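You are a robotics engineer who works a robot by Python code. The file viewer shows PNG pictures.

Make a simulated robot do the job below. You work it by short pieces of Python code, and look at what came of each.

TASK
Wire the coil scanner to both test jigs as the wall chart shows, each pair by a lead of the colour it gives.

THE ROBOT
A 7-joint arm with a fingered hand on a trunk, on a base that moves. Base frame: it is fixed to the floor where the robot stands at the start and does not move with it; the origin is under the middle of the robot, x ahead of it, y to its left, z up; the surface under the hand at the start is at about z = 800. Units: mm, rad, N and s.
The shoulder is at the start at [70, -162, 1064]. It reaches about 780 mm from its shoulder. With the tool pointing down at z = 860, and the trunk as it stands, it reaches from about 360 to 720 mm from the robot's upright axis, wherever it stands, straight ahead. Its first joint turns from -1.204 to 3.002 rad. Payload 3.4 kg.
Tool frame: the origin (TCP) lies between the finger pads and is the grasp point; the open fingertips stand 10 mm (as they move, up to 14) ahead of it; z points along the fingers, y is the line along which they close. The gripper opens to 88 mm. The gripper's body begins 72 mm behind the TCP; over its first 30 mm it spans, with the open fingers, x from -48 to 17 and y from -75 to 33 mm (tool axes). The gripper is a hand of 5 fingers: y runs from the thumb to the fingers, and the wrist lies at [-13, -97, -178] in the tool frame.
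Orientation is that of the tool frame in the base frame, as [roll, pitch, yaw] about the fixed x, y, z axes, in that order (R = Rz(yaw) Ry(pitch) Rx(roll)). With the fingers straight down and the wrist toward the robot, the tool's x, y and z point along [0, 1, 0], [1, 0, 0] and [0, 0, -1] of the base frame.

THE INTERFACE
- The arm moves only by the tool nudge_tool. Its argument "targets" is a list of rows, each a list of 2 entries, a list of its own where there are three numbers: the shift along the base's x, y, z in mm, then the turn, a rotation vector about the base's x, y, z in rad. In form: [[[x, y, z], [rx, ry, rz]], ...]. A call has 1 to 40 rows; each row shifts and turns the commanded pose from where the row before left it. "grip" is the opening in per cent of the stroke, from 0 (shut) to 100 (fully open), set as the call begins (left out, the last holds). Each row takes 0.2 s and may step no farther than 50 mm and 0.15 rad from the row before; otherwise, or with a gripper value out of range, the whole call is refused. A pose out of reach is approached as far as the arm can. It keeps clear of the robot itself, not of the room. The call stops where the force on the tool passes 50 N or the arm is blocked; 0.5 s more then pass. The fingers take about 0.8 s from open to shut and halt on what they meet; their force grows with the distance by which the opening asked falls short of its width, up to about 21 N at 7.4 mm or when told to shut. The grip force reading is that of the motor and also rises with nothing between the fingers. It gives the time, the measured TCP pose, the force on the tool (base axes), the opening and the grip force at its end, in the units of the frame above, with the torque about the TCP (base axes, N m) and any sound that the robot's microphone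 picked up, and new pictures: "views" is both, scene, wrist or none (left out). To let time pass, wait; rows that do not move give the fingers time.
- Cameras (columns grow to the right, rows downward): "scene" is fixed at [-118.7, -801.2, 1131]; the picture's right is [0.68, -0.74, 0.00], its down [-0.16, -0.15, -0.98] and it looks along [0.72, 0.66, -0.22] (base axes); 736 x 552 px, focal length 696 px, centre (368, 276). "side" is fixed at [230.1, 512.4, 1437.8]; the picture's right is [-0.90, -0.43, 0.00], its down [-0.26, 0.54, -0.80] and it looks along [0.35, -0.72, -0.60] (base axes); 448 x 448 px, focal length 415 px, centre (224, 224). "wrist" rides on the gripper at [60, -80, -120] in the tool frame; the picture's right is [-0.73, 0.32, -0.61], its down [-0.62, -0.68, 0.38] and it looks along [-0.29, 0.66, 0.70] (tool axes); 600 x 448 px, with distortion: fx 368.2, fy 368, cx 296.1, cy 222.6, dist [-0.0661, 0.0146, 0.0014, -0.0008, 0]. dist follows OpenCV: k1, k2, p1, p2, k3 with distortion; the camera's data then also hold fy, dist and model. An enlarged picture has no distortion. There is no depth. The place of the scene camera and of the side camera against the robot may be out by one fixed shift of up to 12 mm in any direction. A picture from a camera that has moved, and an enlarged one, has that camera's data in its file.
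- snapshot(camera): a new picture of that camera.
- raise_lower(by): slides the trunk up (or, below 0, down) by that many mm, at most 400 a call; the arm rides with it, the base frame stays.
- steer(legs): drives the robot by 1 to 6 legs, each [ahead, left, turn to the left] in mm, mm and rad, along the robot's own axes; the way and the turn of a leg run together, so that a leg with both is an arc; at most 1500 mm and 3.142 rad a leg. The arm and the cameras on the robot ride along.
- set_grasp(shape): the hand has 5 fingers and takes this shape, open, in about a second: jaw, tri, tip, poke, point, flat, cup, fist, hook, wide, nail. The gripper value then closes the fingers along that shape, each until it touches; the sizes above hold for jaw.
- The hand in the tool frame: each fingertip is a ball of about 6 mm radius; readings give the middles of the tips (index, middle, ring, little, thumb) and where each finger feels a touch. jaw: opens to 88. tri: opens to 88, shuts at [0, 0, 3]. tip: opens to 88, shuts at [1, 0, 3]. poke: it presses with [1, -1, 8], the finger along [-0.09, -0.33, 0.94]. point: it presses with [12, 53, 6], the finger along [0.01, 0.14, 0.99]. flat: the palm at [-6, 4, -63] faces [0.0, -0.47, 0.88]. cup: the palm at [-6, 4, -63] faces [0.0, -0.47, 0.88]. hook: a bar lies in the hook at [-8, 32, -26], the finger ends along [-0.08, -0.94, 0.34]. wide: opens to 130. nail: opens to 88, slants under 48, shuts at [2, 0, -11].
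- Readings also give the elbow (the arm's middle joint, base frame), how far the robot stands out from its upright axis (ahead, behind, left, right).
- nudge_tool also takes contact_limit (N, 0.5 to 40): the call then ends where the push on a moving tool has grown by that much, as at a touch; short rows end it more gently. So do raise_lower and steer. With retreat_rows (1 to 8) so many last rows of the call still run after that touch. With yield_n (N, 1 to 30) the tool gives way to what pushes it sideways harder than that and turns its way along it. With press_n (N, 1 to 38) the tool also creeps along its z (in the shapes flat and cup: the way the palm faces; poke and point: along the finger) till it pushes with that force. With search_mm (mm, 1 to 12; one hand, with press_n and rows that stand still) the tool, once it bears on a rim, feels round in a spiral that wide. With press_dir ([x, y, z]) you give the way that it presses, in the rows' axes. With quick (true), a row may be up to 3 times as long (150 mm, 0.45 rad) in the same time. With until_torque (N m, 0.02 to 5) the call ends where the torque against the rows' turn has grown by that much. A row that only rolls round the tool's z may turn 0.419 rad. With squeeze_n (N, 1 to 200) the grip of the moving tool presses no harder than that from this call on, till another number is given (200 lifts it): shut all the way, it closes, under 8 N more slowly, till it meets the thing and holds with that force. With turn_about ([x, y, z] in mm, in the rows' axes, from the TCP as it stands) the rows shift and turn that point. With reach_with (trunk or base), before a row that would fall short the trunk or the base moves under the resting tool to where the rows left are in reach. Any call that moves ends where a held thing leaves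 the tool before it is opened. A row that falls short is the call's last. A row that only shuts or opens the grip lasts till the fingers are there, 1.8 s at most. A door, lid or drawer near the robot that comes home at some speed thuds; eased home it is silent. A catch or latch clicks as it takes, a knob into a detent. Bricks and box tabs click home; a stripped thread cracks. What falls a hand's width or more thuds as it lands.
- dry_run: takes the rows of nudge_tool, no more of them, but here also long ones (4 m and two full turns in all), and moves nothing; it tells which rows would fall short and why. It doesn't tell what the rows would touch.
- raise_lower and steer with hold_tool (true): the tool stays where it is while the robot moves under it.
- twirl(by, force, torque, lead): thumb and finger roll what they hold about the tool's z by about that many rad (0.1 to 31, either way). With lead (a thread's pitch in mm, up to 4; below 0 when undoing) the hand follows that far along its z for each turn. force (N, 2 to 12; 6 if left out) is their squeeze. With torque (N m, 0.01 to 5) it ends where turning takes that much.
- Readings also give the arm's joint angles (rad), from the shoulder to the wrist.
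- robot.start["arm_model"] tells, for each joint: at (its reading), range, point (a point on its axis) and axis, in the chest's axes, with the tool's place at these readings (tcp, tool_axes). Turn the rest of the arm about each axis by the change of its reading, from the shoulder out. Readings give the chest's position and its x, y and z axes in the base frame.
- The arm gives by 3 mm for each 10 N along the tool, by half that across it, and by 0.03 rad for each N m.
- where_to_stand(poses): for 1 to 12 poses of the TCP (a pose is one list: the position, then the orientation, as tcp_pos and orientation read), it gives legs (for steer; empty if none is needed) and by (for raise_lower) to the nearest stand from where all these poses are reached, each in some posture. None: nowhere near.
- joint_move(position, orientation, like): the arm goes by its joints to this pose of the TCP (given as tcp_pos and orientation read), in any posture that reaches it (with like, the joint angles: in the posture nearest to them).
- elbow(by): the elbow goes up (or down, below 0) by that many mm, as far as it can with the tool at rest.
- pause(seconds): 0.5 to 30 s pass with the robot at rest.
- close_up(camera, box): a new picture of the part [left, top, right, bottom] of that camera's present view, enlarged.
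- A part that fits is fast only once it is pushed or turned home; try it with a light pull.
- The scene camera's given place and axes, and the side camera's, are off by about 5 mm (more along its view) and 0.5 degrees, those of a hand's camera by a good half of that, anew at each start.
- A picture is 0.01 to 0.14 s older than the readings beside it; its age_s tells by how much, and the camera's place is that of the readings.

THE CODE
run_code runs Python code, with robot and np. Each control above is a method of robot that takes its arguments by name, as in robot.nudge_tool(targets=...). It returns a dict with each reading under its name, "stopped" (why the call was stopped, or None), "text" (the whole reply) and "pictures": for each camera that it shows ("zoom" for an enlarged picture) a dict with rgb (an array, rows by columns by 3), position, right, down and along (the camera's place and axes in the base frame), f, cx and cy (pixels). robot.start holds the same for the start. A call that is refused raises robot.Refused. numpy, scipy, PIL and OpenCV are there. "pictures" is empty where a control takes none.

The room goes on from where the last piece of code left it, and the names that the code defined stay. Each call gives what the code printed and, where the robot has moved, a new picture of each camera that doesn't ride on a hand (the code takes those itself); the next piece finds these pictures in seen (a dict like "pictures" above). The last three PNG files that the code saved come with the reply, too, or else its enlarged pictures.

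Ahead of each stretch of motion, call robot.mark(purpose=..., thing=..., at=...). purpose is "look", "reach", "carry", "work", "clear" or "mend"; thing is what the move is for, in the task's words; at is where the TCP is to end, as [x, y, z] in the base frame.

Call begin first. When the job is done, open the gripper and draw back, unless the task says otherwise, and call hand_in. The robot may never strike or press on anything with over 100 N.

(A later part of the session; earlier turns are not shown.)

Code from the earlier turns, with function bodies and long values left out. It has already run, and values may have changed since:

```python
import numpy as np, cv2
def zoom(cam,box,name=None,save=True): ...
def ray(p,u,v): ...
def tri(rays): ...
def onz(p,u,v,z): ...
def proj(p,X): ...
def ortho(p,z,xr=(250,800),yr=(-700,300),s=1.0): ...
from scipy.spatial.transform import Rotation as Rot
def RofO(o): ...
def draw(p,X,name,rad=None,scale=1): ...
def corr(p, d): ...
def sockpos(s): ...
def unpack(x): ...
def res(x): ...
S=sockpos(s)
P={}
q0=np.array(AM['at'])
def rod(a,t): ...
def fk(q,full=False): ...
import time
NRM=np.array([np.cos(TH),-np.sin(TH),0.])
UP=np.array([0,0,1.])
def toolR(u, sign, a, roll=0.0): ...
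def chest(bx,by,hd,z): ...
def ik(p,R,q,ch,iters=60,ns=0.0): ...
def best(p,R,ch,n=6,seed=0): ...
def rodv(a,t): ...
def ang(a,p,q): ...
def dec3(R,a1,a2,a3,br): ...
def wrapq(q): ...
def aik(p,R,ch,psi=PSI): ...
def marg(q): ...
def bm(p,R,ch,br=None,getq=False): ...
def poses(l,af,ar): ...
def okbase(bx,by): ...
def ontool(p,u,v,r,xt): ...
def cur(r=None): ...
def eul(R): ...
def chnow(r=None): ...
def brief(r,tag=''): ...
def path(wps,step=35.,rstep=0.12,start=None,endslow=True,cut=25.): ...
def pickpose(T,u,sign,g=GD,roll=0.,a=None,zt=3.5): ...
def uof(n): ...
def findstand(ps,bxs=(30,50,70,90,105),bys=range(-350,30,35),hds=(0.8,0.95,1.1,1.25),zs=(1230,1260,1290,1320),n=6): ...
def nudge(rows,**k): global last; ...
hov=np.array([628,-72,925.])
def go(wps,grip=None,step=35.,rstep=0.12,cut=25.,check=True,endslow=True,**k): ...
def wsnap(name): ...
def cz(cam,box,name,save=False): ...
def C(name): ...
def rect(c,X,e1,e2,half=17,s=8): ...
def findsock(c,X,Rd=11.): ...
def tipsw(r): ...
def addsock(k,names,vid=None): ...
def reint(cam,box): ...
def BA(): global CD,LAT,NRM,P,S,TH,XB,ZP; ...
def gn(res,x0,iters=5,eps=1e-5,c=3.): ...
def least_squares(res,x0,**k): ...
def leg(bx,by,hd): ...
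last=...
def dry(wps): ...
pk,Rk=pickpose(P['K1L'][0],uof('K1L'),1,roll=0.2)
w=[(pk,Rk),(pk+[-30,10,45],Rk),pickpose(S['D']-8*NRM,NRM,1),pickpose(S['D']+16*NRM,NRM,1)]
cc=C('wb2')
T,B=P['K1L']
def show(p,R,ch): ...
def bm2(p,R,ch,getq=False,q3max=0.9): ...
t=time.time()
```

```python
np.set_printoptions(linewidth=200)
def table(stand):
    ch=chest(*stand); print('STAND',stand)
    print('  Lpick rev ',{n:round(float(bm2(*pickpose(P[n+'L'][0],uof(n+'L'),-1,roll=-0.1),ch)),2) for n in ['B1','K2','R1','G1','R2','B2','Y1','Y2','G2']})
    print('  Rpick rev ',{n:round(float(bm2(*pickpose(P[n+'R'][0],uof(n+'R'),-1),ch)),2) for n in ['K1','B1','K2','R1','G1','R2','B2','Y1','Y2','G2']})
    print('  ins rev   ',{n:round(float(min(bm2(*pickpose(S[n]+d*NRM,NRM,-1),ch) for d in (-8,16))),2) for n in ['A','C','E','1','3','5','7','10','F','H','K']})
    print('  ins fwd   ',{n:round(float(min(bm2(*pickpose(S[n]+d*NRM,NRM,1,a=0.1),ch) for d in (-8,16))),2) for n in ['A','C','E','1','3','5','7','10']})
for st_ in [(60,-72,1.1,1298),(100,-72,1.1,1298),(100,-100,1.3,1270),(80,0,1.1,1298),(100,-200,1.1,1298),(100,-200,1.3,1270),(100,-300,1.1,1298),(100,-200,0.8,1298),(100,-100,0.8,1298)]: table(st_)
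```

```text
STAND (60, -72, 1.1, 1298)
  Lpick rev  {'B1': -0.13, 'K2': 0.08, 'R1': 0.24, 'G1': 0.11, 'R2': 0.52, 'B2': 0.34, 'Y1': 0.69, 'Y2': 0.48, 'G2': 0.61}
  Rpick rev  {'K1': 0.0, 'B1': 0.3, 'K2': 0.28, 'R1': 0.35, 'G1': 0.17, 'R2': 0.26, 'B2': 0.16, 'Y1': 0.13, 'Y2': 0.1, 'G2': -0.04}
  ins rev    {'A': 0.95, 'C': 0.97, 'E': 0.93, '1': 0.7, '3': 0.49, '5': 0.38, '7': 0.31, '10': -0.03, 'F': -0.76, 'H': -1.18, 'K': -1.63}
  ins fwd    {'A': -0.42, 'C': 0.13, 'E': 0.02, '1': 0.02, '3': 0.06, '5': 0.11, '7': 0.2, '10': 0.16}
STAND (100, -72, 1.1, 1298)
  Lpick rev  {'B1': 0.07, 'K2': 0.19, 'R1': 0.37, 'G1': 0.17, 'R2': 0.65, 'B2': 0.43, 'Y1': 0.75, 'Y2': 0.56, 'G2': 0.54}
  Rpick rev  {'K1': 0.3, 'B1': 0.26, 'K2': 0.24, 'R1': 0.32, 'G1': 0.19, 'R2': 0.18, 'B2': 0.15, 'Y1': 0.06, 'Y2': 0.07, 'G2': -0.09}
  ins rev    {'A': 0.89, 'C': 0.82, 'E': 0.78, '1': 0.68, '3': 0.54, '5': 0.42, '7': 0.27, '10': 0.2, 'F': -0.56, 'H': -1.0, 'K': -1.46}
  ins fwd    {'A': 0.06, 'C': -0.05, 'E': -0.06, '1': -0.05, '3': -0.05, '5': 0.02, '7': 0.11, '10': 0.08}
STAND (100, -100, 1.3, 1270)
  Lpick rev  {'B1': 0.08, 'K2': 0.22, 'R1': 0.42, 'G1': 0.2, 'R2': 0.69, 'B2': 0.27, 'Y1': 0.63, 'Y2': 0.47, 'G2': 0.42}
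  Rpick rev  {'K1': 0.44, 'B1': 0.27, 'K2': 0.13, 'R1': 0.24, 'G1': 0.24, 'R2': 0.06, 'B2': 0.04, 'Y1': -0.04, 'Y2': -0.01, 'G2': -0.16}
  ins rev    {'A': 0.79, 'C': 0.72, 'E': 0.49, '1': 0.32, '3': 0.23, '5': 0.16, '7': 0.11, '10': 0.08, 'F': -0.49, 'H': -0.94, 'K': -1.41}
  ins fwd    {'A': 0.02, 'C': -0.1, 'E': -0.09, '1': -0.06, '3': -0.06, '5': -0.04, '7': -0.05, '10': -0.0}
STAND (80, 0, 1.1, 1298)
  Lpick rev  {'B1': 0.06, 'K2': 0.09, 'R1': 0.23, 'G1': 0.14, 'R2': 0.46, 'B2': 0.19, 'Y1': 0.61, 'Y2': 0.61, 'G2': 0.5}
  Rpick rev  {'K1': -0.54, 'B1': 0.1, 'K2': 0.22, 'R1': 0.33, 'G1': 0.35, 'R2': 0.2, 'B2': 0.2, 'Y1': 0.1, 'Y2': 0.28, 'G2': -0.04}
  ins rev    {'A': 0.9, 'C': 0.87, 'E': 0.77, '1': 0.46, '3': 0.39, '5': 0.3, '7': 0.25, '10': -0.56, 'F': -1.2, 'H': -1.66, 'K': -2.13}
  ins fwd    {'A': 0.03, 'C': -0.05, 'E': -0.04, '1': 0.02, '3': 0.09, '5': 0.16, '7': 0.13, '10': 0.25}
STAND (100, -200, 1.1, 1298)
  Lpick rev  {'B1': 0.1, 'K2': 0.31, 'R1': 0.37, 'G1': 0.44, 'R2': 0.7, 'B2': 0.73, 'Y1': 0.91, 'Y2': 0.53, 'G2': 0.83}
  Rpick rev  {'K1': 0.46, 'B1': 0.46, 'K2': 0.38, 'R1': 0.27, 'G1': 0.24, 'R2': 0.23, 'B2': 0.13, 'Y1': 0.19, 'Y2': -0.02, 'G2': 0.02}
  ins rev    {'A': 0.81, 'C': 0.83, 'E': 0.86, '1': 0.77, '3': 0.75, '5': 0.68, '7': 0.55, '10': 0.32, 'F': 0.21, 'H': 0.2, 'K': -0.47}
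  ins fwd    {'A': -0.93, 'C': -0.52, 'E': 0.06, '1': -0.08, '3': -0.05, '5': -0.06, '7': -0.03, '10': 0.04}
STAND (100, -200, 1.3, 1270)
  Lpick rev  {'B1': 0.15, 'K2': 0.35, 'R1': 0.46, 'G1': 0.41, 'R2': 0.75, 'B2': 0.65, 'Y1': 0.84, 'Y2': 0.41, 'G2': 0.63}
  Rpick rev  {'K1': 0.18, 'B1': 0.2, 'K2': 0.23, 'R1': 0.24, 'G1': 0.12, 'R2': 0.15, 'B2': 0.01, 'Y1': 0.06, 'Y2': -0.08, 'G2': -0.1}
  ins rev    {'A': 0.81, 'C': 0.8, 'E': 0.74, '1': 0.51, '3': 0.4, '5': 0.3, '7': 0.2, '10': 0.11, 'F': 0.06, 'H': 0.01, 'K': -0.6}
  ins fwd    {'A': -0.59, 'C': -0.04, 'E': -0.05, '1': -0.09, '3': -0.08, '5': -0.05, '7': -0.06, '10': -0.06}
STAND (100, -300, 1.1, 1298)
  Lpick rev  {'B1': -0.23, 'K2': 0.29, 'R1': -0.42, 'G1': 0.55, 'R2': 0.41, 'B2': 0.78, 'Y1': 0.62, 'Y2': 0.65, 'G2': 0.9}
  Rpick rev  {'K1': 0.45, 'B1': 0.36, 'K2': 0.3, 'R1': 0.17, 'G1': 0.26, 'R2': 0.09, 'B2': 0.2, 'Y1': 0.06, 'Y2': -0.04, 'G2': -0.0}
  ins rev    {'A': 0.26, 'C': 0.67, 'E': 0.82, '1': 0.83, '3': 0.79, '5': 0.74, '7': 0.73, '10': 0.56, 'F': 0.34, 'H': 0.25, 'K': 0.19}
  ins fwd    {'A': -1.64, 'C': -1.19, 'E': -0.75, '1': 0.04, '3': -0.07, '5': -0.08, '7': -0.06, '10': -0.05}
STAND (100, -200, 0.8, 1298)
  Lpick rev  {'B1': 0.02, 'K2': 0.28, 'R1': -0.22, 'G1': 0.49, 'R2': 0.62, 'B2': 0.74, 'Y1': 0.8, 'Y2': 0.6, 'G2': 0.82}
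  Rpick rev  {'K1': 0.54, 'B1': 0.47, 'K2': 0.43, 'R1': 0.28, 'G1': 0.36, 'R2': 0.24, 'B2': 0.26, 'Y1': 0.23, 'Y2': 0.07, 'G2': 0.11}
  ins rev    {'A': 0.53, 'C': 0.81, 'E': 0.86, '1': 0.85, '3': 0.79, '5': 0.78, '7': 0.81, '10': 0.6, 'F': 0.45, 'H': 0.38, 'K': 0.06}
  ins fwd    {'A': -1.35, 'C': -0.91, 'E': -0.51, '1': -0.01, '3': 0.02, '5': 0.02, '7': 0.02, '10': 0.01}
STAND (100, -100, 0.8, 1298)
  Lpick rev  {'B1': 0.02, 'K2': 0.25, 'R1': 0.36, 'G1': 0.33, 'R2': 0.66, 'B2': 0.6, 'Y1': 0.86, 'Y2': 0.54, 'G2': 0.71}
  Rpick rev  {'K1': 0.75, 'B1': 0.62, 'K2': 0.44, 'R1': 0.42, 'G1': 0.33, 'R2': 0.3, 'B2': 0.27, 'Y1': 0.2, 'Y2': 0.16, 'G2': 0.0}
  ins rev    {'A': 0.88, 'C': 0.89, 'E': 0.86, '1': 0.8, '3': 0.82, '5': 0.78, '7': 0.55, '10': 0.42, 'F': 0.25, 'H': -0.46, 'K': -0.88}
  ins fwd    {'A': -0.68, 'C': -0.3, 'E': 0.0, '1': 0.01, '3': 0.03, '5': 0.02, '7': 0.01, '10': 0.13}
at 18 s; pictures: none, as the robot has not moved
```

```python
def corridor(wps,ch,qstart=None,n=12):
    """best worst-margin over a continuous elbow path (branch 0)"""
    poses_=[]
    for (p1,R1),(p2,R2) in zip(wps[:-1],wps[1:]):
        rv=Rot.from_matrix(R2@R1.T).as_rotvec()
        for t in np.linspace(0,1,n,endpoint=False): poses_.append((p1+(p2-p1)*t,Rot.from_rotvec(rv*t).as_matrix()@R1))
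    poses_.append(wps[-1]); best=None;hist=[]
    for p,R in poses_:
        Q,el=aik(p,R,ch)
        if Q is None: return -1,None
        Q=Q[0];m=np.minimum(marg(Q),(el[:,2]-930)/200)
        if best is None:
            best=m.copy()
            if qstart is not None: best[np.abs(Q-qstart).max(1)>np.abs(Q-qstart).max(1).min()+0.1]=-9
            hist.append((Q,None))
        else:
            dq=np.abs(Q[:,None]-hist[-1][0][None]).max(2)
            sc=np.where(dq<0.45,best[None],-9)-dq*1e-3; j=sc.argmax(1); best=np.minimum(m,sc.max(1)); hist.append((Q,j))
    i=best.argmax();b=best[i];qs=[]
    for Q,j in hist[::-1]:
        qs.append(Q[i]); 
        if j is not None: i=j[i]
    return b,np.array(qs[::-1])
for stand in [(60,-72,1.1,1298),(100,-200,0.9,1298),(100,-150,0.9,1298),(60,-150,0.9,1298),(100,-150,0.9,1340)]:
  print(stand)
  for pl,so in (('K1L','10'),('B1L','5')):
    for a in (0,10):
      out=[]
      for roll in (0,-15,-30,-45):
        aa=np.radians(a)
        w=[pickpose(P[pl][0],uof(pl),1,roll=0.2*(pl=='K1L'),a=aa),pickpose(S[so]-8*NRM,NRM,1,a=aa,roll=np.radians(roll)),pickpose(S[so]+16*NRM,NRM,1,a=aa,roll=np.radians(roll))]
        b,qs=corridor(w,chest(*stand)); out.append((roll,round(float(b),2),qs[-1].round(1).tolist() if b>0.2 else ''))
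      print('  ',pl,so,a,out)
```

```text
(60, -72, 1.1, 1298)
   K1L 10 0 [(0, 0.43, [0.5, 0.6, 2.1, 1.0, -1.3, -1.0, 1.0]), (-15, 0.31, [0.5, 0.8, 2.2, 1.0, -1.2, -1.1, 0.8]), (-30, 0.25, [-0.8, 0.9, 0.8, 0.8, 1.2, -1.1, 1.5]), (-45, -1.0, '')]
   K1L 10 10 [(0, 0.45, [0.5, 0.5, 2.1, 1.2, -1.1, -0.8, 0.9]), (-15, 0.34, [0.5, 0.7, 2.2, 1.2, -0.9, -1.0, 0.7]), (-30, 0.27, [-0.8, 0.7, 0.9, 1.0, 1.0, -1.1, 1.7]), (-45, 0.26, [-0.9, 0.9, 0.7, 0.7, 1.7, -1.0, 1.3])]
   B1L 5 0 [(0, 0.4, [0.9, 0.4, 2.0, 1.2, -1.7, -0.9, 1.2]), (-15, 0.4, [1.0, 0.5, 2.1, 1.3, -1.4, -1.0, 0.9]), (-30, 0.3, [0.9, 0.7, 2.2, 1.2, -1.3, -1.1, 0.7]), (-45, 0.3, [-0.8, 0.9, 0.6, 1.1, 1.4, -1.1, 1.8])]
   B1L 5 10 [(0, 0.41, [0.9, 0.3, 2.1, 1.3, -1.6, -0.7, 1.2]), (-15, 0.41, [1.0, 0.4, 2.1, 1.4, -1.2, -0.8, 0.8]), (-30, 0.31, [1.0, 0.6, 2.2, 1.4, -1.0, -1.0, 0.6]), (-45, 0.33, [-0.8, 0.7, 0.7, 1.3, 1.1, -1.1, 2.0])]
(100, -200, 0.9, 1298)
   K1L 10 0 [(0, 0.21, [0.7, 0.0, 1.6, 1.4, -1.3, -1.1, 1.1]), (-15, 0.2, ''), (-30, 0.24, [-0.8, 1.1, 0.2, 1.5, 1.2, -1.1, 2.4]), (-45, 0.24, [-0.8, 1.0, 0.4, 1.4, 1.4, -1.0, 2.0])]
   K1L 10 10 [(0, 0.2, ''), (-15, 0.2, [0.8, 0.1, 1.8, 1.6, -0.9, -1.1, 0.8]), (-30, 0.23, [-0.8, 1.0, 0.4, 1.6, 0.9, -1.1, 2.5]), (-45, 0.3, [-0.7, 0.8, 0.6, 1.5, 1.1, -1.1, 2.2])]
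   B1L 5 0 [(0, 0.11, ''), (-15, 0.12, ''), (-30, 0.2, ''), (-45, 0.34, [-0.2, 1.2, -0.4, 1.5, 1.3, -0.9, 2.5])]
   B1L 5 10 [(0, 0.1, ''), (-15, 0.11, ''), (-30, 0.12, ''), (-45, 0.28, [-0.4, 0.9, 0.1, 1.6, 0.9, -1.1, 2.7])]
(100, -150, 0.9, 1298)
   K1L 10 0 [(0, 0.24, [0.7, 0.1, 1.7, 1.4, -1.2, -1.1, 1.0]), (-15, 0.24, [0.8, 0.3, 1.9, 1.4, -1.1, -1.1, 0.7]), (-30, 0.24, [-0.8, 1.0, 0.4, 1.4, 1.1, -1.2, 2.1]), (-45, 0.24, [-0.8, 0.9, 0.6, 1.2, 1.3, -1.1, 1.8])]
   K1L 10 10 [(0, 0.26, [0.6, 0.0, 1.6, 1.5, -1.1, -1.0, 1.1]), (-15, 0.25, [0.7, 0.2, 1.9, 1.6, -0.9, -1.1, 0.7]), (-30, 0.27, [-0.8, 0.9, 0.5, 1.5, 0.9, -1.1, 2.3]), (-45, 0.32, [-0.8, 0.7, 0.7, 1.4, 1.1, -1.1, 1.9])]
   B1L 5 0 [(0, 0.14, ''), (-15, 0.14, ''), (-30, 0.27, [-0.2, 1.2, -0.4, 1.5, 1.2, -1.1, 2.6]), (-45, 0.34, [-0.2, 1.4, -0.7, 1.5, 1.6, -0.6, 2.4])]
   B1L 5 10 [(0, 0.13, ''), (-15, 0.17, ''), (-30, 0.17, ''), (-45, 0.38, [-0.6, 1.0, 0.2, 1.6, 1.0, -1.0, 2.6])]
(60, -150, 0.9, 1298)
   K1L 10 0 [(0, 0.31, [0.8, 0.3, 1.7, 1.2, -1.4, -1.0, 1.1]), (-15, 0.32, [0.9, 0.4, 1.9, 1.2, -1.3, -1.0, 0.8]), (-30, 0.36, [0.4, 1.5, -1.5, 1.2, 2.0, -0.6, 2.0]), (-45, 0.36, [-0.6, 1.1, 0.3, 1.0, 1.6, -1.0, 1.7])]
   K1L 10 10 [(0, 0.31, [0.6, 0.2, 1.6, 1.4, -1.2, -1.0, 1.2]), (-15, 0.32, [0.8, 0.3, 1.9, 1.4, -1.0, -1.0, 0.8]), (-30, 0.33, [-0.7, 1.0, 0.4, 1.3, 1.0, -1.1, 2.3]), (-45, 0.37, [-0.7, 0.9, 0.6, 1.2, 1.2, -1.0, 1.9])]
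   B1L 5 0 [(0, 0.23, [0.9, 0.1, 1.7, 1.1, -1.7, -1.1, 1.5]), (-15, 0.23, [1.0, 0.1, 1.8, 1.2, -1.4, -1.1, 1.2]), (-30, 0.38, [0.3, 1.3, -0.9, 1.3, 1.4, -1.0, 2.5]), (-45, 0.43, [0.5, 1.4, -1.3, 1.3, 1.9, -0.6, 2.2])]
   B1L 5 10 [(0, 0.22, [0.8, -0.0, 1.5, 1.3, -1.4, -1.1, 1.5]), (-15, 0.24, [1.2, 0.1, 2.2, 1.4, -1.6, -0.7, 1.1]), (-30, 0.24, [1.3, 0.3, 2.3, 1.4, -1.3, -0.7, 0.7]), (-45, 0.44, [-0.4, 1.1, 0.1, 1.4, 1.1, -1.0, 2.5])]
(100, -150, 0.9, 1340)
   K1L 10 0 [(0, 0.3, [0.6, 0.2, 1.7, 1.2, -1.2, -1.1, 1.2]), (-15, 0.3, [0.8, 0.3, 2.0, 1.3, -1.1, -1.0, 0.8]), (-30, 0.31, [-0.6, 1.2, -0.2, 1.2, 1.4, -0.8, 2.2]), (-45, 0.32, [-0.7, 1.1, 0.1, 1.0, 1.7, -0.8, 1.7])]
   K1L 10 10 [(0, 0.31, [0.5, 0.1, 1.6, 1.4, -1.0, -1.0, 1.3]), (-15, 0.31, [0.6, 0.2, 1.9, 1.4, -0.8, -1.0, 0.9]), (-30, 0.37, [-0.7, 0.9, 0.4, 1.4, 0.9, -1.0, 2.3]), (-45, 0.42, [-0.6, 0.7, 0.6, 1.2, 1.1, -1.0, 1.9])]
   B1L 5 0 [(0, 0.2, ''), (-15, 0.2, [0.8, 0.0, 1.7, 1.3, -1.2, -1.1, 1.2]), (-30, 0.33, [-0.1, 1.1, -0.5, 1.4, 1.1, -1.1, 2.6]), (-45, 0.4, [0.0, 1.3, -0.9, 1.3, 1.6, -0.6, 2.3])]
   B1L 5 10 [(0, 0.2, [0.6, -0.1, 1.4, 1.3, -1.3, -1.1, 1.6]), (-15, 0.2, [0.6, -0.1, 1.5, 1.4, -1.0, -1.1, 1.3]), (-30, 0.21, [-0.3, 0.9, -0.1, 1.5, 0.7, -1.2, 2.7]), (-45, 0.43, [-0.4, 0.9, 0.1, 1.4, 0.9, -1.0, 2.5])]
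at 18 s; pictures: none, as the robot has not moved
```

```python
for a in (5,15):
  aa=np.radians(a)
  for pl,so in (('K1L','10'),('B1L','5')):
    for roll in (0,-15,-30,-45):
        pk,Rk=pickpose(P[pl][0],uof(pl),1,roll=0.2*(pl=='K1L'),a=aa)
        w=[(pk,Rk),(pk+[-30,0,45],Rk),pickpose(S[so]-8*NRM,NRM,1,a=aa,roll=np.radians(roll)),pickpose(S[so]+16*NRM,NRM,1,a=aa,roll=np.radians(roll))]
        print(a,pl,so,roll,dry(w).split('\n')[0][:130])
```

```text
5 K1L 10 0 would fall short: row 3 (row 3: joint 1, 7 at its end (1 is at the shoulder); short by 117.0 mm and 0.628 rad; another posture of 
5 K1L 10 -15 would fall short: row 3, 4 (row 3: joint 1, 7 at its end (1 is at the shoulder); short by 187.0 mm and 1.012 rad; another posture 
5 K1L 10 -30 would fall short: row 3 (row 3: joint 7 at its end (1 is at the shoulder); short by 224.0 mm and 1.274 rad; another posture of the
5 K1L 10 -45 would fall short: row 3, 4 (row 3: joint 3, 7 at its end (1 is at the shoulder); short by 230.0 mm and 1.396 rad; another posture 
5 B1L 5 0 every row is in reach
5 B1L 5 -15 every row is in reach
5 B1L 5 -30 every row is in reach
5 B1L 5 -45 would fall short: row 3, 4 (row 3: joint 3, 5 at its end (1 is at the shoulder); short by 9.0 mm and 0.087 rad; another posture of
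15 K1L 10 0 every row is in reach
15 K1L 10 -15 every row is in reach
15 K1L 10 -30 every row is in reach
15 K1L 10 -45 every row is in reach
15 B1L 5 0 every row is in reach
15 B1L 5 -15 every row is in reach
15 B1L 5 -30 every row is in reach
15 B1L 5 -45 every row is in reach
at 18 s; pictures: scene, side
```

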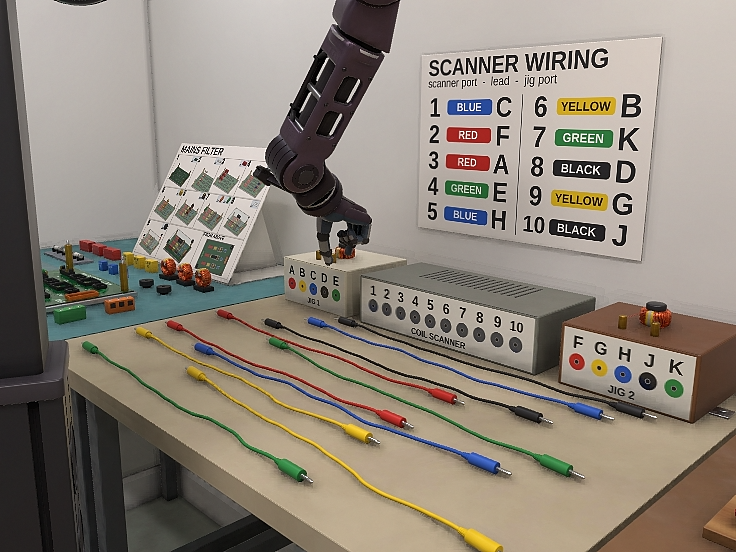

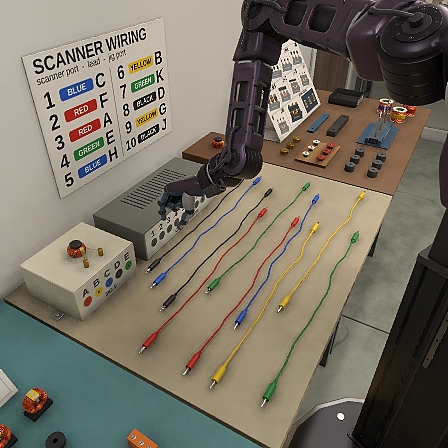

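```python
def offs(views,sd=(2,2,2)):
    """shift of the world as this posture's readings see it, from sockets in wrist close-ups"""
    ob=[]
    for k,names in views:
        for n in names:
            uv,v,q=findsock(C(k),S[n])
            if q>6 and abs(v[2]-10.55)<0.35: ob.append((C(k),S[n],uv))
            else: print('skip',n,v.round(1),round(q,1))
    def res(d): return np.r_[np.concatenate([(proj(c,X+d)[0]-uv)/1.0 for c,X,uv in ob]),d/np.array(sd)]
    o=gn(res,np.zeros(3),3,1e-3); print('offs',o.x.round(2),'n',len(ob),'rms',np.sqrt(np.mean(o.fun**2)).round(2)); return o.x
d=offs([('wb1','BCDE'),('wb2','1'),('wb3',['5','6','7'])])
u=uof('K1L'); pk,Rk=pickpose(P['K1L'][0]+d*[1,1,0],u,1,roll=0.2)
away=np.cross(UP,u)   # away from the panel
pk=pk+away*7; pk[2]=813.5
print(pk,away,Rk[:,2])
pre=pk-Rk[:,2]*24
robot.mark(purpose='reach',thing='black lead, left plug',at=pk.tolist())
r=go([(pre-Rk[:,2]*25,Rk),(pre,Rk)],step=25)
print(r['joint angles'])
cz('wrist',[150,170,400,357],'wc',True); cz('scene',[290,250,412,342],'hc',True); cz('side',[120,205,200,285],'hs',True)
```

```text
offs [-0.48 -1.32 -0.82] n 8 rms 0.28
[659.59  -55.972 813.5  ] [-0.999  0.055  0.   ] [ 0.206  0.248 -0.947]
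go 7 rows; err [ 0.1  0.7 -0.2] [-0.003  0.002 -0.002]  t 20.6 stop None tcp [654.8, -61.2, 836.0] F [-0.9, -0.6, 0.4] gap 27.7 gf 0.0
[0.428, 1.436, -1.698, 1.682, -0.333, -0.949, 2.995]
at 21 s; pictures: scene, side, wc.png, hc.png, hs.png
```

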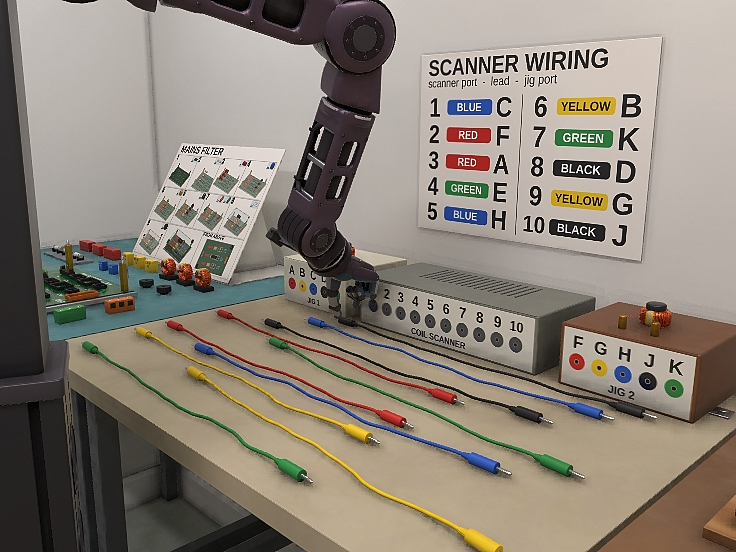

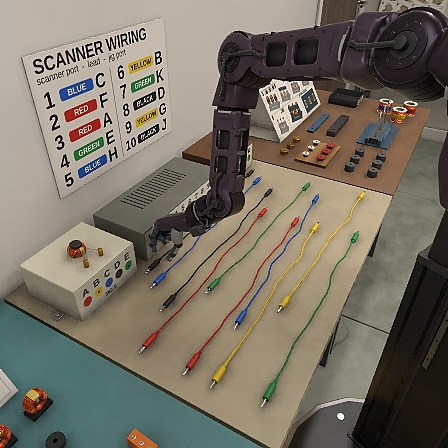

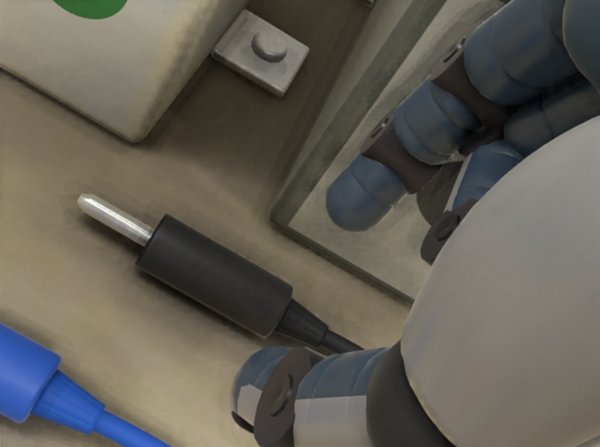

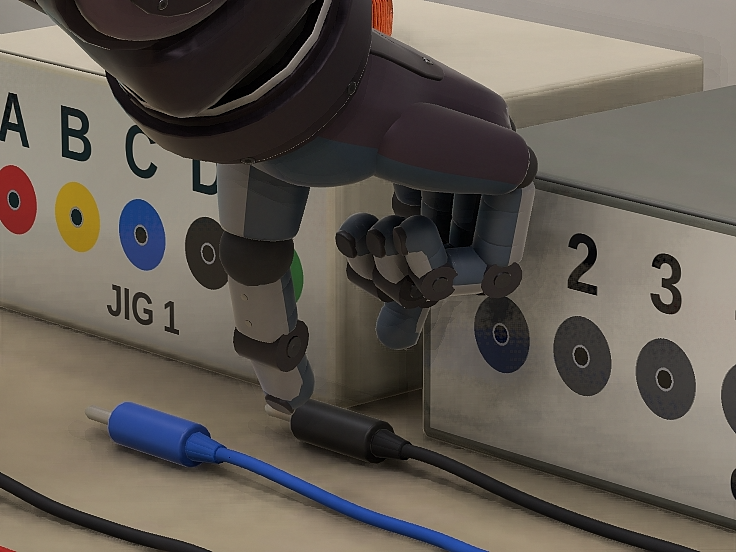

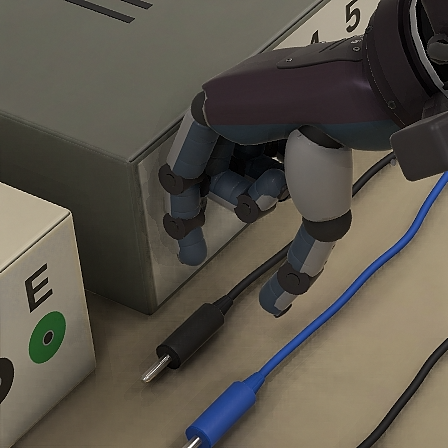

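```python
def sim(q,wps,ch,n=20,W=None,ns=0.):
    q=np.array(q,float); p,R=fk(q); p=ch[1]@p+ch[0]; R=ch[1]@R; qs=[q.copy()]; W=np.ones(7) if W is None else W
    for p2,R2 in wps:
        rv=Rot.from_matrix(R2@R.T).as_rotvec()
        for t in np.linspace(0,1,n+1)[1:]:
            pc=ch[1].T@(p+(p2-p)*t-ch[0]);Rc=ch[1].T@Rot.from_rotvec(rv*t).as_matrix()@R
            for it in range(2):
                pp_,Rt,pts,axs=fk(q,True)
                e=np.r_[(pc-pp_)/300,Rot.from_matrix(Rc@Rt.T).as_rotvec()]
                J=np.vstack([np.cross(axs,pp_-pts).T/300,axs.T])*W
                q=q+W*(J.T@np.linalg.solve(J@J.T+1e-4*np.eye(6),e))
            qs.append(q.copy())
        p,R=p2,R2
    return np.array(qs)
print(sim(q0,[(hov,Rk)],chest(0,0,0,1064))[-1].round(2),'real [1.918, 0.581, -2.066, 1.662, 0.963, -0.75, 1.599]')
print(sim([0.939,1.74,-2.082,2.068,-0.267,-1.007,2.777],[cur()],chnow())[-1].round(2),last['joint angles'])
Q,el=aik(*cur(),chnow()); print(last['elbow'])
for roll in (-15,-30,-40):
  for i in (33,36,39,42,45,48,51):
    w=[(pk,Rk),(pk+[-40,-40,90],Rk),pickpose(S['10']-8*NRM,NRM,1,roll=np.radians(roll)),pickpose(S['10']+16*NRM,NRM,1,roll=np.radians(roll))]
    qs=sim(Q[0,i],w,chnow()); print(roll,i,el[i].round(0),Q[0,i].round(2),qs[-1].round(2),marg(qs).min().round(2))
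```

```text
[ 1.9   0.6  -2.04  1.66  0.97 -0.75  1.57] real [1.918, 0.581, -2.066, 1.662, 0.963, -0.75, 1.599]
[ 0.85  1.41 -2.19  1.68 -0.33 -0.97  3.08] [0.428, 1.436, -1.698, 1.682, -0.333, -0.949, 2.995]
[522.0, -194.8, 1230.2]
-15 33 [ 492. -239. 1210.] [-0.57  1.33 -0.5   1.68 -0.34 -0.87  2.71] [-0.93  1.56 -0.75  1.26  1.27 -0.17  3.14] -1.07
-15 36 [ 461. -268. 1184.] [-0.75  1.16 -0.14  1.68 -0.31 -0.8   2.45] [-1.26  1.04  0.42  1.26  1.02 -0.75  2.57] -0.28
-15 39 [ 425. -285. 1153.] [-0.76  0.98  0.06  1.68 -0.26 -0.74  2.16] [-1.05  0.83  0.63  1.26  0.82 -0.98  2.35] -0.08
-15 42 [ 388. -289. 1120.] [-0.72  0.8   0.22  1.68 -0.19 -0.69  1.85] [-0.87  0.68  0.82  1.26  0.63 -1.13  2.15] 0.06
-15 45 [ 352. -281. 1087.] [-0.65  0.63  0.37  1.68 -0.09 -0.66  1.52] [-0.69  0.57  1.    1.26  0.44 -1.24  1.95] 0.15
-15 48 [ 320. -260. 1055.] [-0.56  0.47  0.51  1.68  0.02 -0.66  1.18] [-0.51  0.49  1.19  1.26  0.24 -1.31  1.74] 0.07
-15 51 [ 293. -228. 1028.] [-0.46  0.32  0.66  1.68  0.13 -0.67  0.84] [-0.33  0.44  1.37  1.26  0.05 -1.34  1.54] 0.04
-30 33 [ 492. -239. 1210.] [-0.57  1.33 -0.5   1.68 -0.34 -0.87  2.71] [-0.6   1.52 -1.24  1.12 -2.15 -0.27  6.66] -3.66
-30 36 [ 461. -268. 1184.] [-0.75  1.16 -0.14  1.68 -0.31 -0.8   2.45] [-1.18  1.48 -0.57  1.12  0.74  0.22  3.69] -0.69
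-30 39 [ 425. -285. 1153.] [-0.76  0.98  0.06  1.68 -0.26 -0.74  2.16] [-1.23  0.94  0.51  1.12  1.46 -0.61  2.07] -0.2
-30 42 [ 388. -289. 1120.] [-0.72  0.8   0.22  1.68 -0.19 -0.69  1.85] [-1.03  0.76  0.76  1.12  1.16 -0.86  1.97] 0.01
-30 45 [ 352. -281. 1087.] [-0.65  0.63  0.37  1.68 -0.09 -0.66  1.52] [-0.83  0.64  0.98  1.12  0.91 -1.06  1.82] 0.19
-30 48 [ 320. -260. 1055.] [-0.56  0.47  0.51  1.68  0.02 -0.66  1.18] [-0.64  0.55  1.19  1.12  0.68 -1.21  1.66] 0.18
-30 51 [ 293. -228. 1028.] [-0.46  0.32  0.66  1.68  0.13 -0.67  0.84] [-0.46  0.51  1.39  1.12  0.45 -1.31  1.49] 0.07
-40 33 [ 492. -239. 1210.] [-0.57  1.33 -0.5   1.68 -0.34 -0.87  2.71] [-0.66  1.43 -1.23  0.96 -2.13 -0.53  6.7 ] -3.69
-40 36 [ 461. -268. 1184.] [-0.75  1.16 -0.14  1.68 -0.31 -0.8   2.45] [-1.12  1.37 -0.56  0.96  0.65  0.44  3.73] -0.73
-40 39 [ 425. -285. 1153.] [-0.76  0.98  0.06  1.68 -0.26 -0.74  2.16] [-2.66  1.88  0.18  0.96  1.68  0.85  3.44] -1.51
-40 42 [ 388. -289. 1120.] [-0.72  0.8   0.22  1.68 -0.19 -0.69  1.85] [-1.07  0.83  0.65  0.96  1.65 -0.74  1.66] -0.12
-40 45 [ 352. -281. 1087.] [-0.65  0.63  0.37  1.68 -0.09 -0.66  1.52] [-0.89  0.7   0.92  0.96  1.29 -0.95  1.63] 0.11
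-40 48 [ 320. -260. 1055.] [-0.56  0.47  0.51  1.68  0.02 -0.66  1.18] [-0.71  0.62  1.16  0.96  1.   -1.13  1.54] 0.27
-40 51 [ 293. -228. 1028.] [-0.46  0.32  0.66  1.68  0.13 -0.67  0.84] [-0.54  0.57  1.39  0.96  0.73 -1.27  1.41] 0.11
at 21 s; pictures: none, as the robot has not moved
```

```python
last=robot.elbow(by=-155); brief(last); print(last['joint angles'],last['elbow'])
w=[(pk,Rk),(pk+[-40,-40,90],Rk),pickpose(S['10']-8*NRM,NRM,1,roll=np.radians(-30)),pickpose(S['10']+16*NRM,NRM,1,roll=np.radians(-30))]
print(dry(w).split('\n')[0]); qs=sim(last['joint angles'],w,chnow()); print(qs[-1].round(2),marg(qs).min())
cz('wrist',[150,170,400,357],'wc',True); cc=C('wc')
for nm,uv in (('tip',(79,198)),('tail',(326,337))): print(nm,onz(cc,*uv,806.5))
print(P['K1L'])
```

```text
t 23.4 stop None tcp [654.5, -61.6, 836.2] F [-0.4, -0.4, -0.4] gap 27.7 gf 0.1
[-0.698, 0.74, 0.269, 1.674, -0.171, -0.672, 1.749] [374.7, -287.0, 1110.4]
every row is in reach
[-0.96  0.72  0.82  1.12  1.07 -0.93  1.92] 0.0747150370498133
tip [669.773 -15.252 806.5  ]
tail [666.371 -71.506 806.5  ]
(array([669.854, -15.251, 806.479]), array([666.832, -70.605, 806.479]))
at 23 s; pictures: scene, side, wc.png
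```

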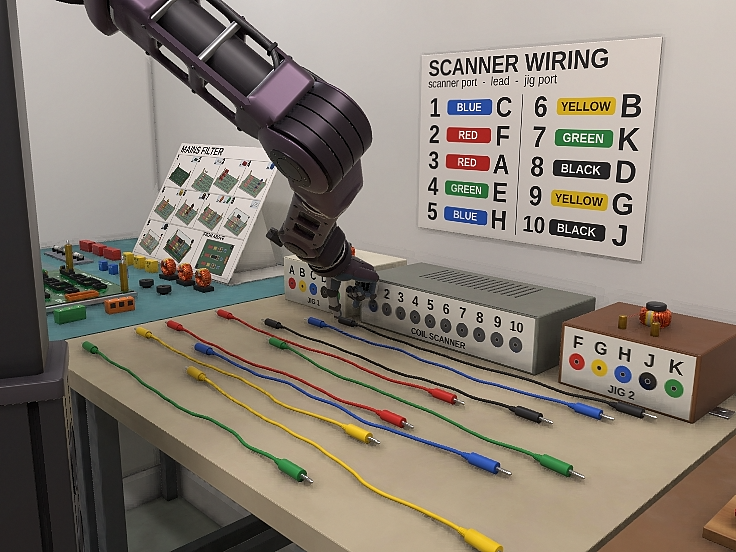

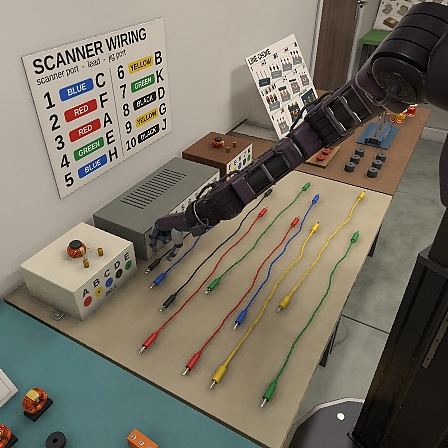

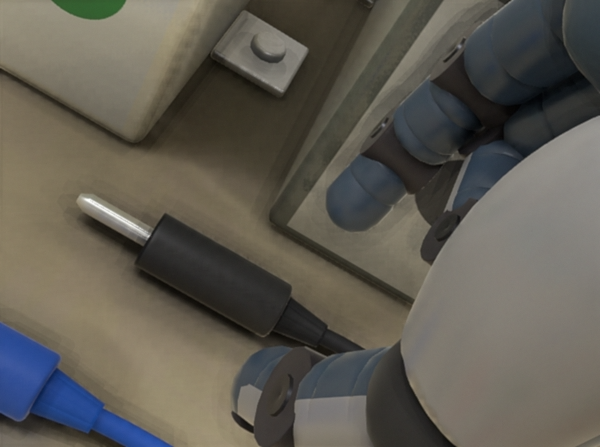

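```python
pk,Rk=pickpose(P['K1L'][0]+[-0.3,-0.3,0],u,1,roll=0.2); pk=pk+away*7; pk[2]=813.8
p2,R2=pickpose(P['K1L'][0]+[-0.3,-0.3,0],u,1,roll=0.04); p2=p2+away*13; p2[2]=810.6
r=go([(pk,Rk),(p2,R2)],step=5,rstep=0.06,cut=3,contact_limit=3.5)
print(r['text']); print(tipsw(r))
cz('wrist',[150,170,400,357],'wc',True); cz('scene',[290,250,412,342],'hc',True); cz('side',[120,205,200,285],'hs',True)
```

```text
go 10 rows; err [ 4.9 -1.   4.3] [-0.007 -0.145 -0.002]  t 25.4 stop stopped in row 8: the force on the tool changed by as much as was asked; the commanded pose now lies on the row's line, as far along as the tool got tcp [659.2, -55.6, 814.9] F [-0.1, -0.5, 1.0] gap 28.3 gf 0.0
time: 25.4
tcp_pos: [659.2, -55.6, 814.9]
orientation: [2.95, -0.258, 1.564]
wrist_force: [-0.1, -0.5, 1.0]
ft_torque: [-0.04, 0.02, 0.03]
finger_gap: 28.3
gripper_force: 0.0
shape: tip
fingertips: [[0.5, 19.7, 2.6], [-6.7, -3.2, -39.2], [-21.2, -5.9, -45.9], [-31.8, -6.9, -52.2], [-0.9, -19.8, 2.1]]
touch: [-, -, -, -, [-5.0, -23.0, 8.9]]
joint angles: [-0.609, 0.723, 0.216, 1.571, -0.178, -0.63, 1.731]
elbow: [376.2, -271.6, 1095.1]
joints allow a turn about the tool's z of: [1.047, -5.585]
trunk travel left (down, up): [-785.0, 155.0]
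robot x, y, heading: [60.2, -73.0, 1.098]
stands out: [302.0, 261.0, 261.0, 564.0]
chest position: [64.4, -72.3, 1298.0]
chest axes: [[0.4526, 0.8917, 0.0007], [-0.8917, 0.4526, 0.0021], [0.0015, -0.0016, 1.0]]
stopped in row 8: the force on the tool changed by as much as was asked; the commanded pose now lies on the row's line, as far along as the tool got
[[679.035 -55.557 816.187]
 [648.485 -71.669 849.81 ]
 [644.452 -87.209 851.973]
 [642.191 -98.973 855.065]
 [640.167 -54.853 809.031]]
at 25 s; pictures: scene, side, wc.png, hc.png, hs.png
```

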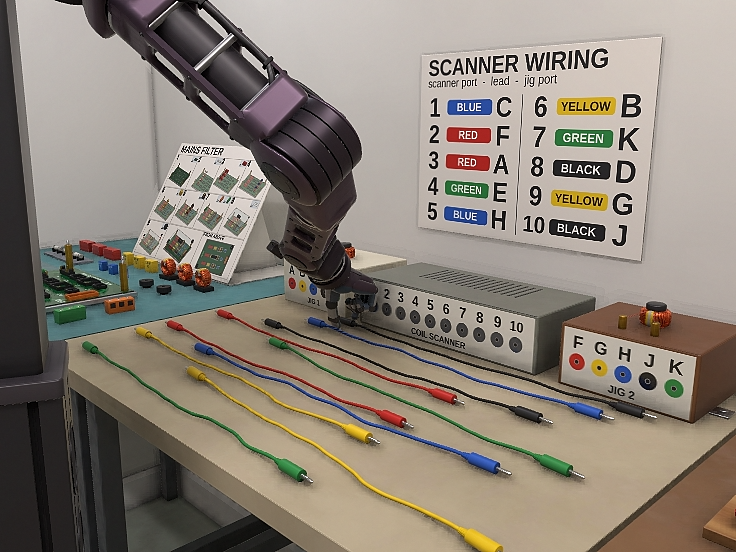

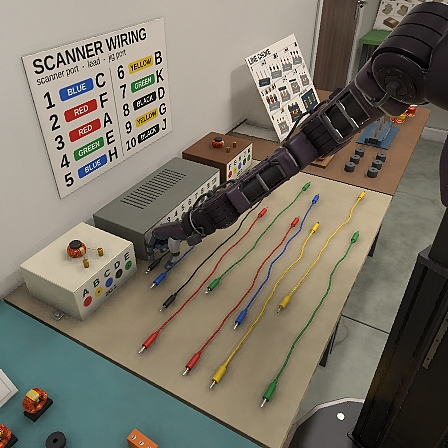

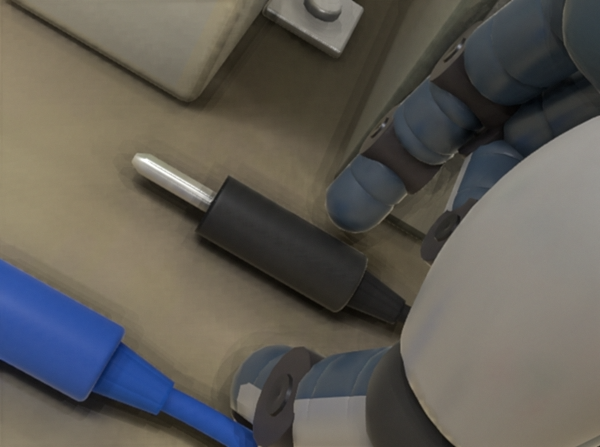

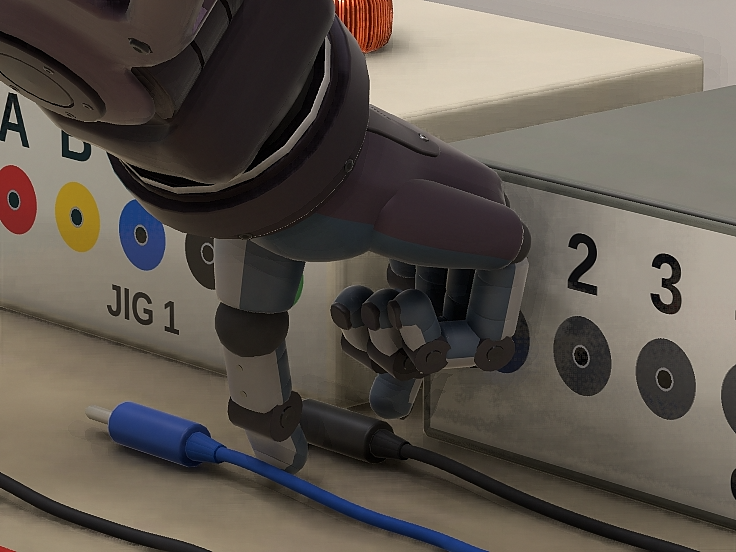

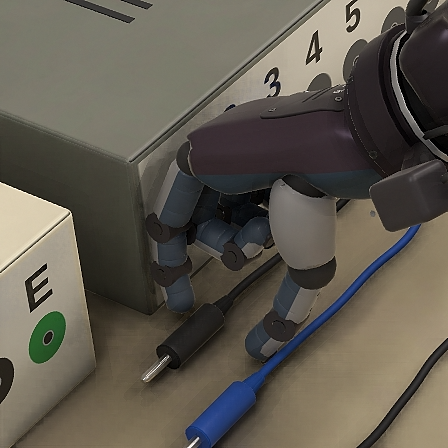

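```python
p2,R2=pickpose(P['K1L'][0]+[-0.3,0.5,0],u,1,roll=-0.03); p2=p2+away*15.5; p2[2]=812.2
r=go([(p2,R2)],step=4,rstep=0.07,contact_limit=4)
print(r.get('touch'),tipsw(r)[[0,4]])
if not r['stopped']:
    r=nudge([[[0,0,0],[0,0,0]]],grip=0); print(r['text']); print(tipsw(r)[[0,4]])
cz('wrist',[150,170,400,357],'wc',True); cz('scene',[290,250,412,342],'hc',True); cz('side',[120,205,200,285],'hs',True)
```

```text
go 6 rows; err [ 1.2  0.4 -0.4] [-0.001  0.002 -0.004]  t 27.0 stop None tcp [653.2, -53.3, 811.8] F [0.5, -0.6, -0.1] gap 28.8 gf 0.0
None [[673.103 -53.984 808.608]
 [633.353 -52.468 810.163]]
time: 29.1
tcp_pos: [653.8, -52.0, 813.9]
orientation: [-3.109, -0.263, 1.504]
wrist_force: [0.0, 0.2, 3.1]
mean force: [0.05, 0.03, 0.98]
ft_torque: [0.01, -0.02, -0.02]
finger_gap: 5.3
gripper_force: 5.2
shape: tip
fingertips: [[1.6, 8.3, 2.7], [-7.1, -2.4, -45.4], [-20.8, -5.9, -50.4], [-29.0, -5.6, -55.9], [-0.6, -8.0, 2.4]]
touch: [[0.4, 4.0, 4.7], -, -, -, [-0.1, -4.9, 3.4]]
joint angles: [-0.642, 0.923, 0.127, 1.555, 0.229, -0.63, 1.677]
elbow: [419.3, -272.1, 1135.5]
joints allow a turn about the tool's z of: [2.269, -1.745]
trunk travel left (down, up): [-785.0, 155.0]
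robot x, y, heading: [60.2, -73.0, 1.098]
stands out: [299.0, 261.0, 261.0, 570.0]
chest position: [64.4, -72.4, 1298.1]
chest axes: [[0.4526, 0.8917, 0.0008], [-0.8917, 0.4526, 0.0021], [0.0015, -0.0016, 1.0]]
[[662.144 -50.236 811.449]
 [645.742 -51.485 811.68 ]]
at 29 s; pictures: scene, side, wc.png, hc.png, hs.png
```

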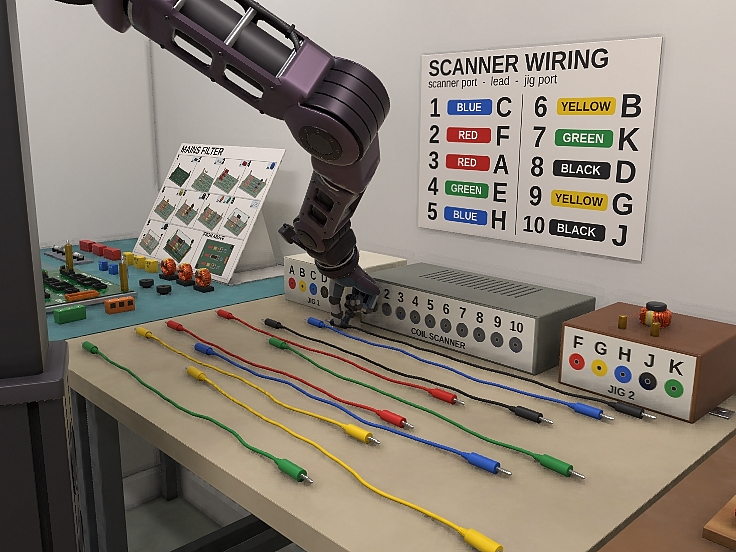

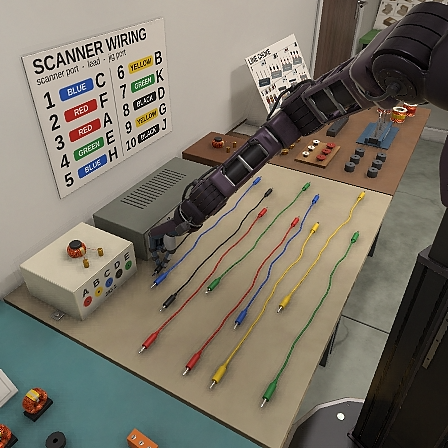

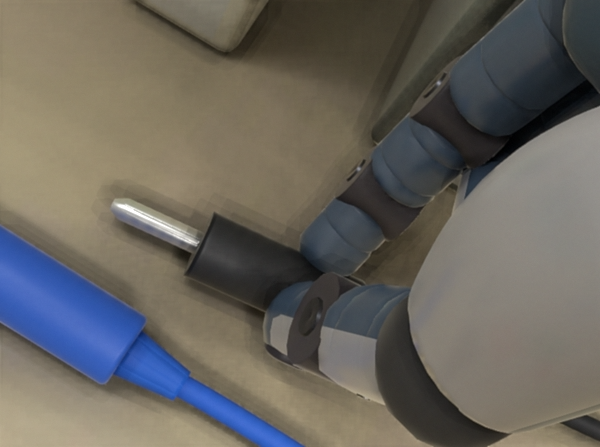

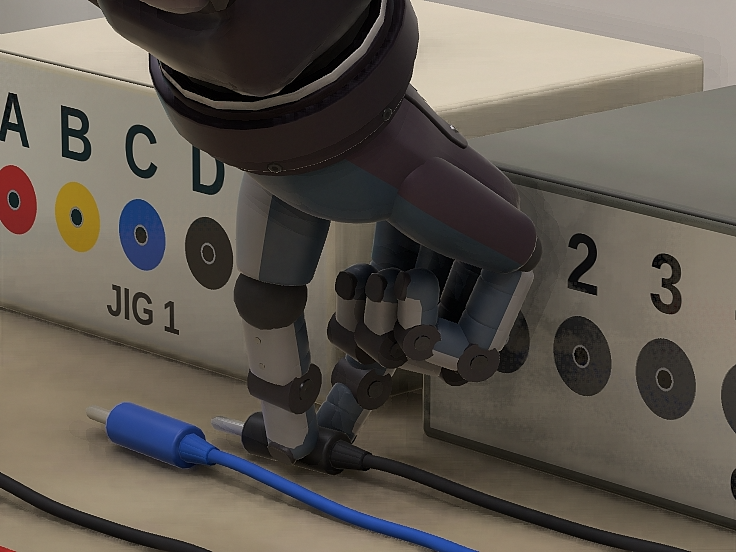

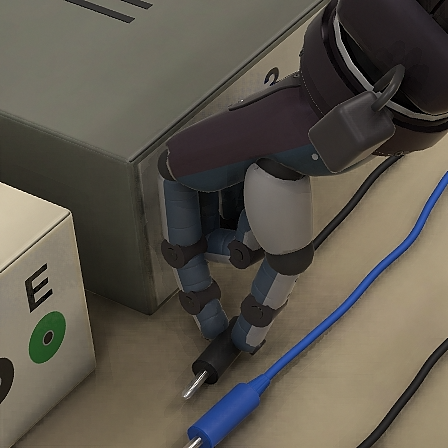

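```python
robot.mark(purpose='mend',thing='black lead, left plug',at=[653.5,-53,810])
Z0=[[0,0,0],[0,0,0]]
def rep(r):
    brief(r); print('  tips',r['fingertips'][0],r['fingertips'][4],'touch',r.get('touch'),'mean',r.get('mean force'),'world z',tipsw(r)[[0,4],2].round(1))
r=nudge([Z0],grip=23); rep(r)
r=nudge([[[0.5,-1,-1.5],[0,0,0]],Z0,Z0],press_n=3,press_dir=[0,0,-1]); rep(r); print(r['text'])
cz('wrist',[150,170,400,357],'wc',True); cz('scene',[290,250,412,342],'hc',True)
```

```text
t 30.2 stop None tcp [653.4, -53.3, 810.5] F [0.1, -0.4, 0.2] gap 18.9 gf 0.2
  tips [-0.4, 17.0, 3.2] [0.3, -16.7, 2.9] touch None mean [0.02, -0.16, 0.92] world z [806.8 808.3]
 t 31.1 stop None tcp [653.8, -54.1, 810.5] F [0.9, 1.3, 4.6] gap 19.7 gf 0.1
  tips [-0.4, 17.0, 3.2] [0.3, -16.7, 2.9] touch [[-4.1, 17.3, 9.1], None, None, None, None] mean [0.77, 1.0, 4.07] world z [806.9 808.2]
time: 31.1
tcp_pos: [653.8, -54.1, 810.5]
orientation: [-3.115, -0.262, 1.508]
wrist_force: [0.9, 1.3, 4.6]
mean force: [0.77, 1.0, 4.07]
ft_torque: [-0.01, -0.06, -0.01]
finger_gap: 19.7
gripper_force: 0.1
shape: tip
fingertips: [[-0.4, 17.0, 3.2], [-7.1, -3.2, -39.2], [-20.3, -6.5, -47.2], [-29.7, -7.4, -52.0], [0.3, -16.7, 2.9]]
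touch: [[-4.1, 17.3, 9.1], -, -, -, -]
joint angles: [-0.634, 0.916, 0.122, 1.543, 0.22, -0.621, 1.674]
elbow: [420.0, -270.9, 1133.7]
joints allow a turn about the tool's z of: [2.269, -1.745]
trunk travel left (down, up): [-785.0, 155.0]
robot x, y, heading: [60.2, -73.0, 1.098]
stands out: [301.0, 261.0, 261.0, 570.0]
chest position: [63.5, -71.4, 1299.2]
chest axes: [[0.4526, 0.8917, 0.0008], [-0.8917, 0.4526, 0.0019], [0.0013, -0.0016, 1.0]]
at 31 s; pictures: scene, side, wc.png, hc.png
```

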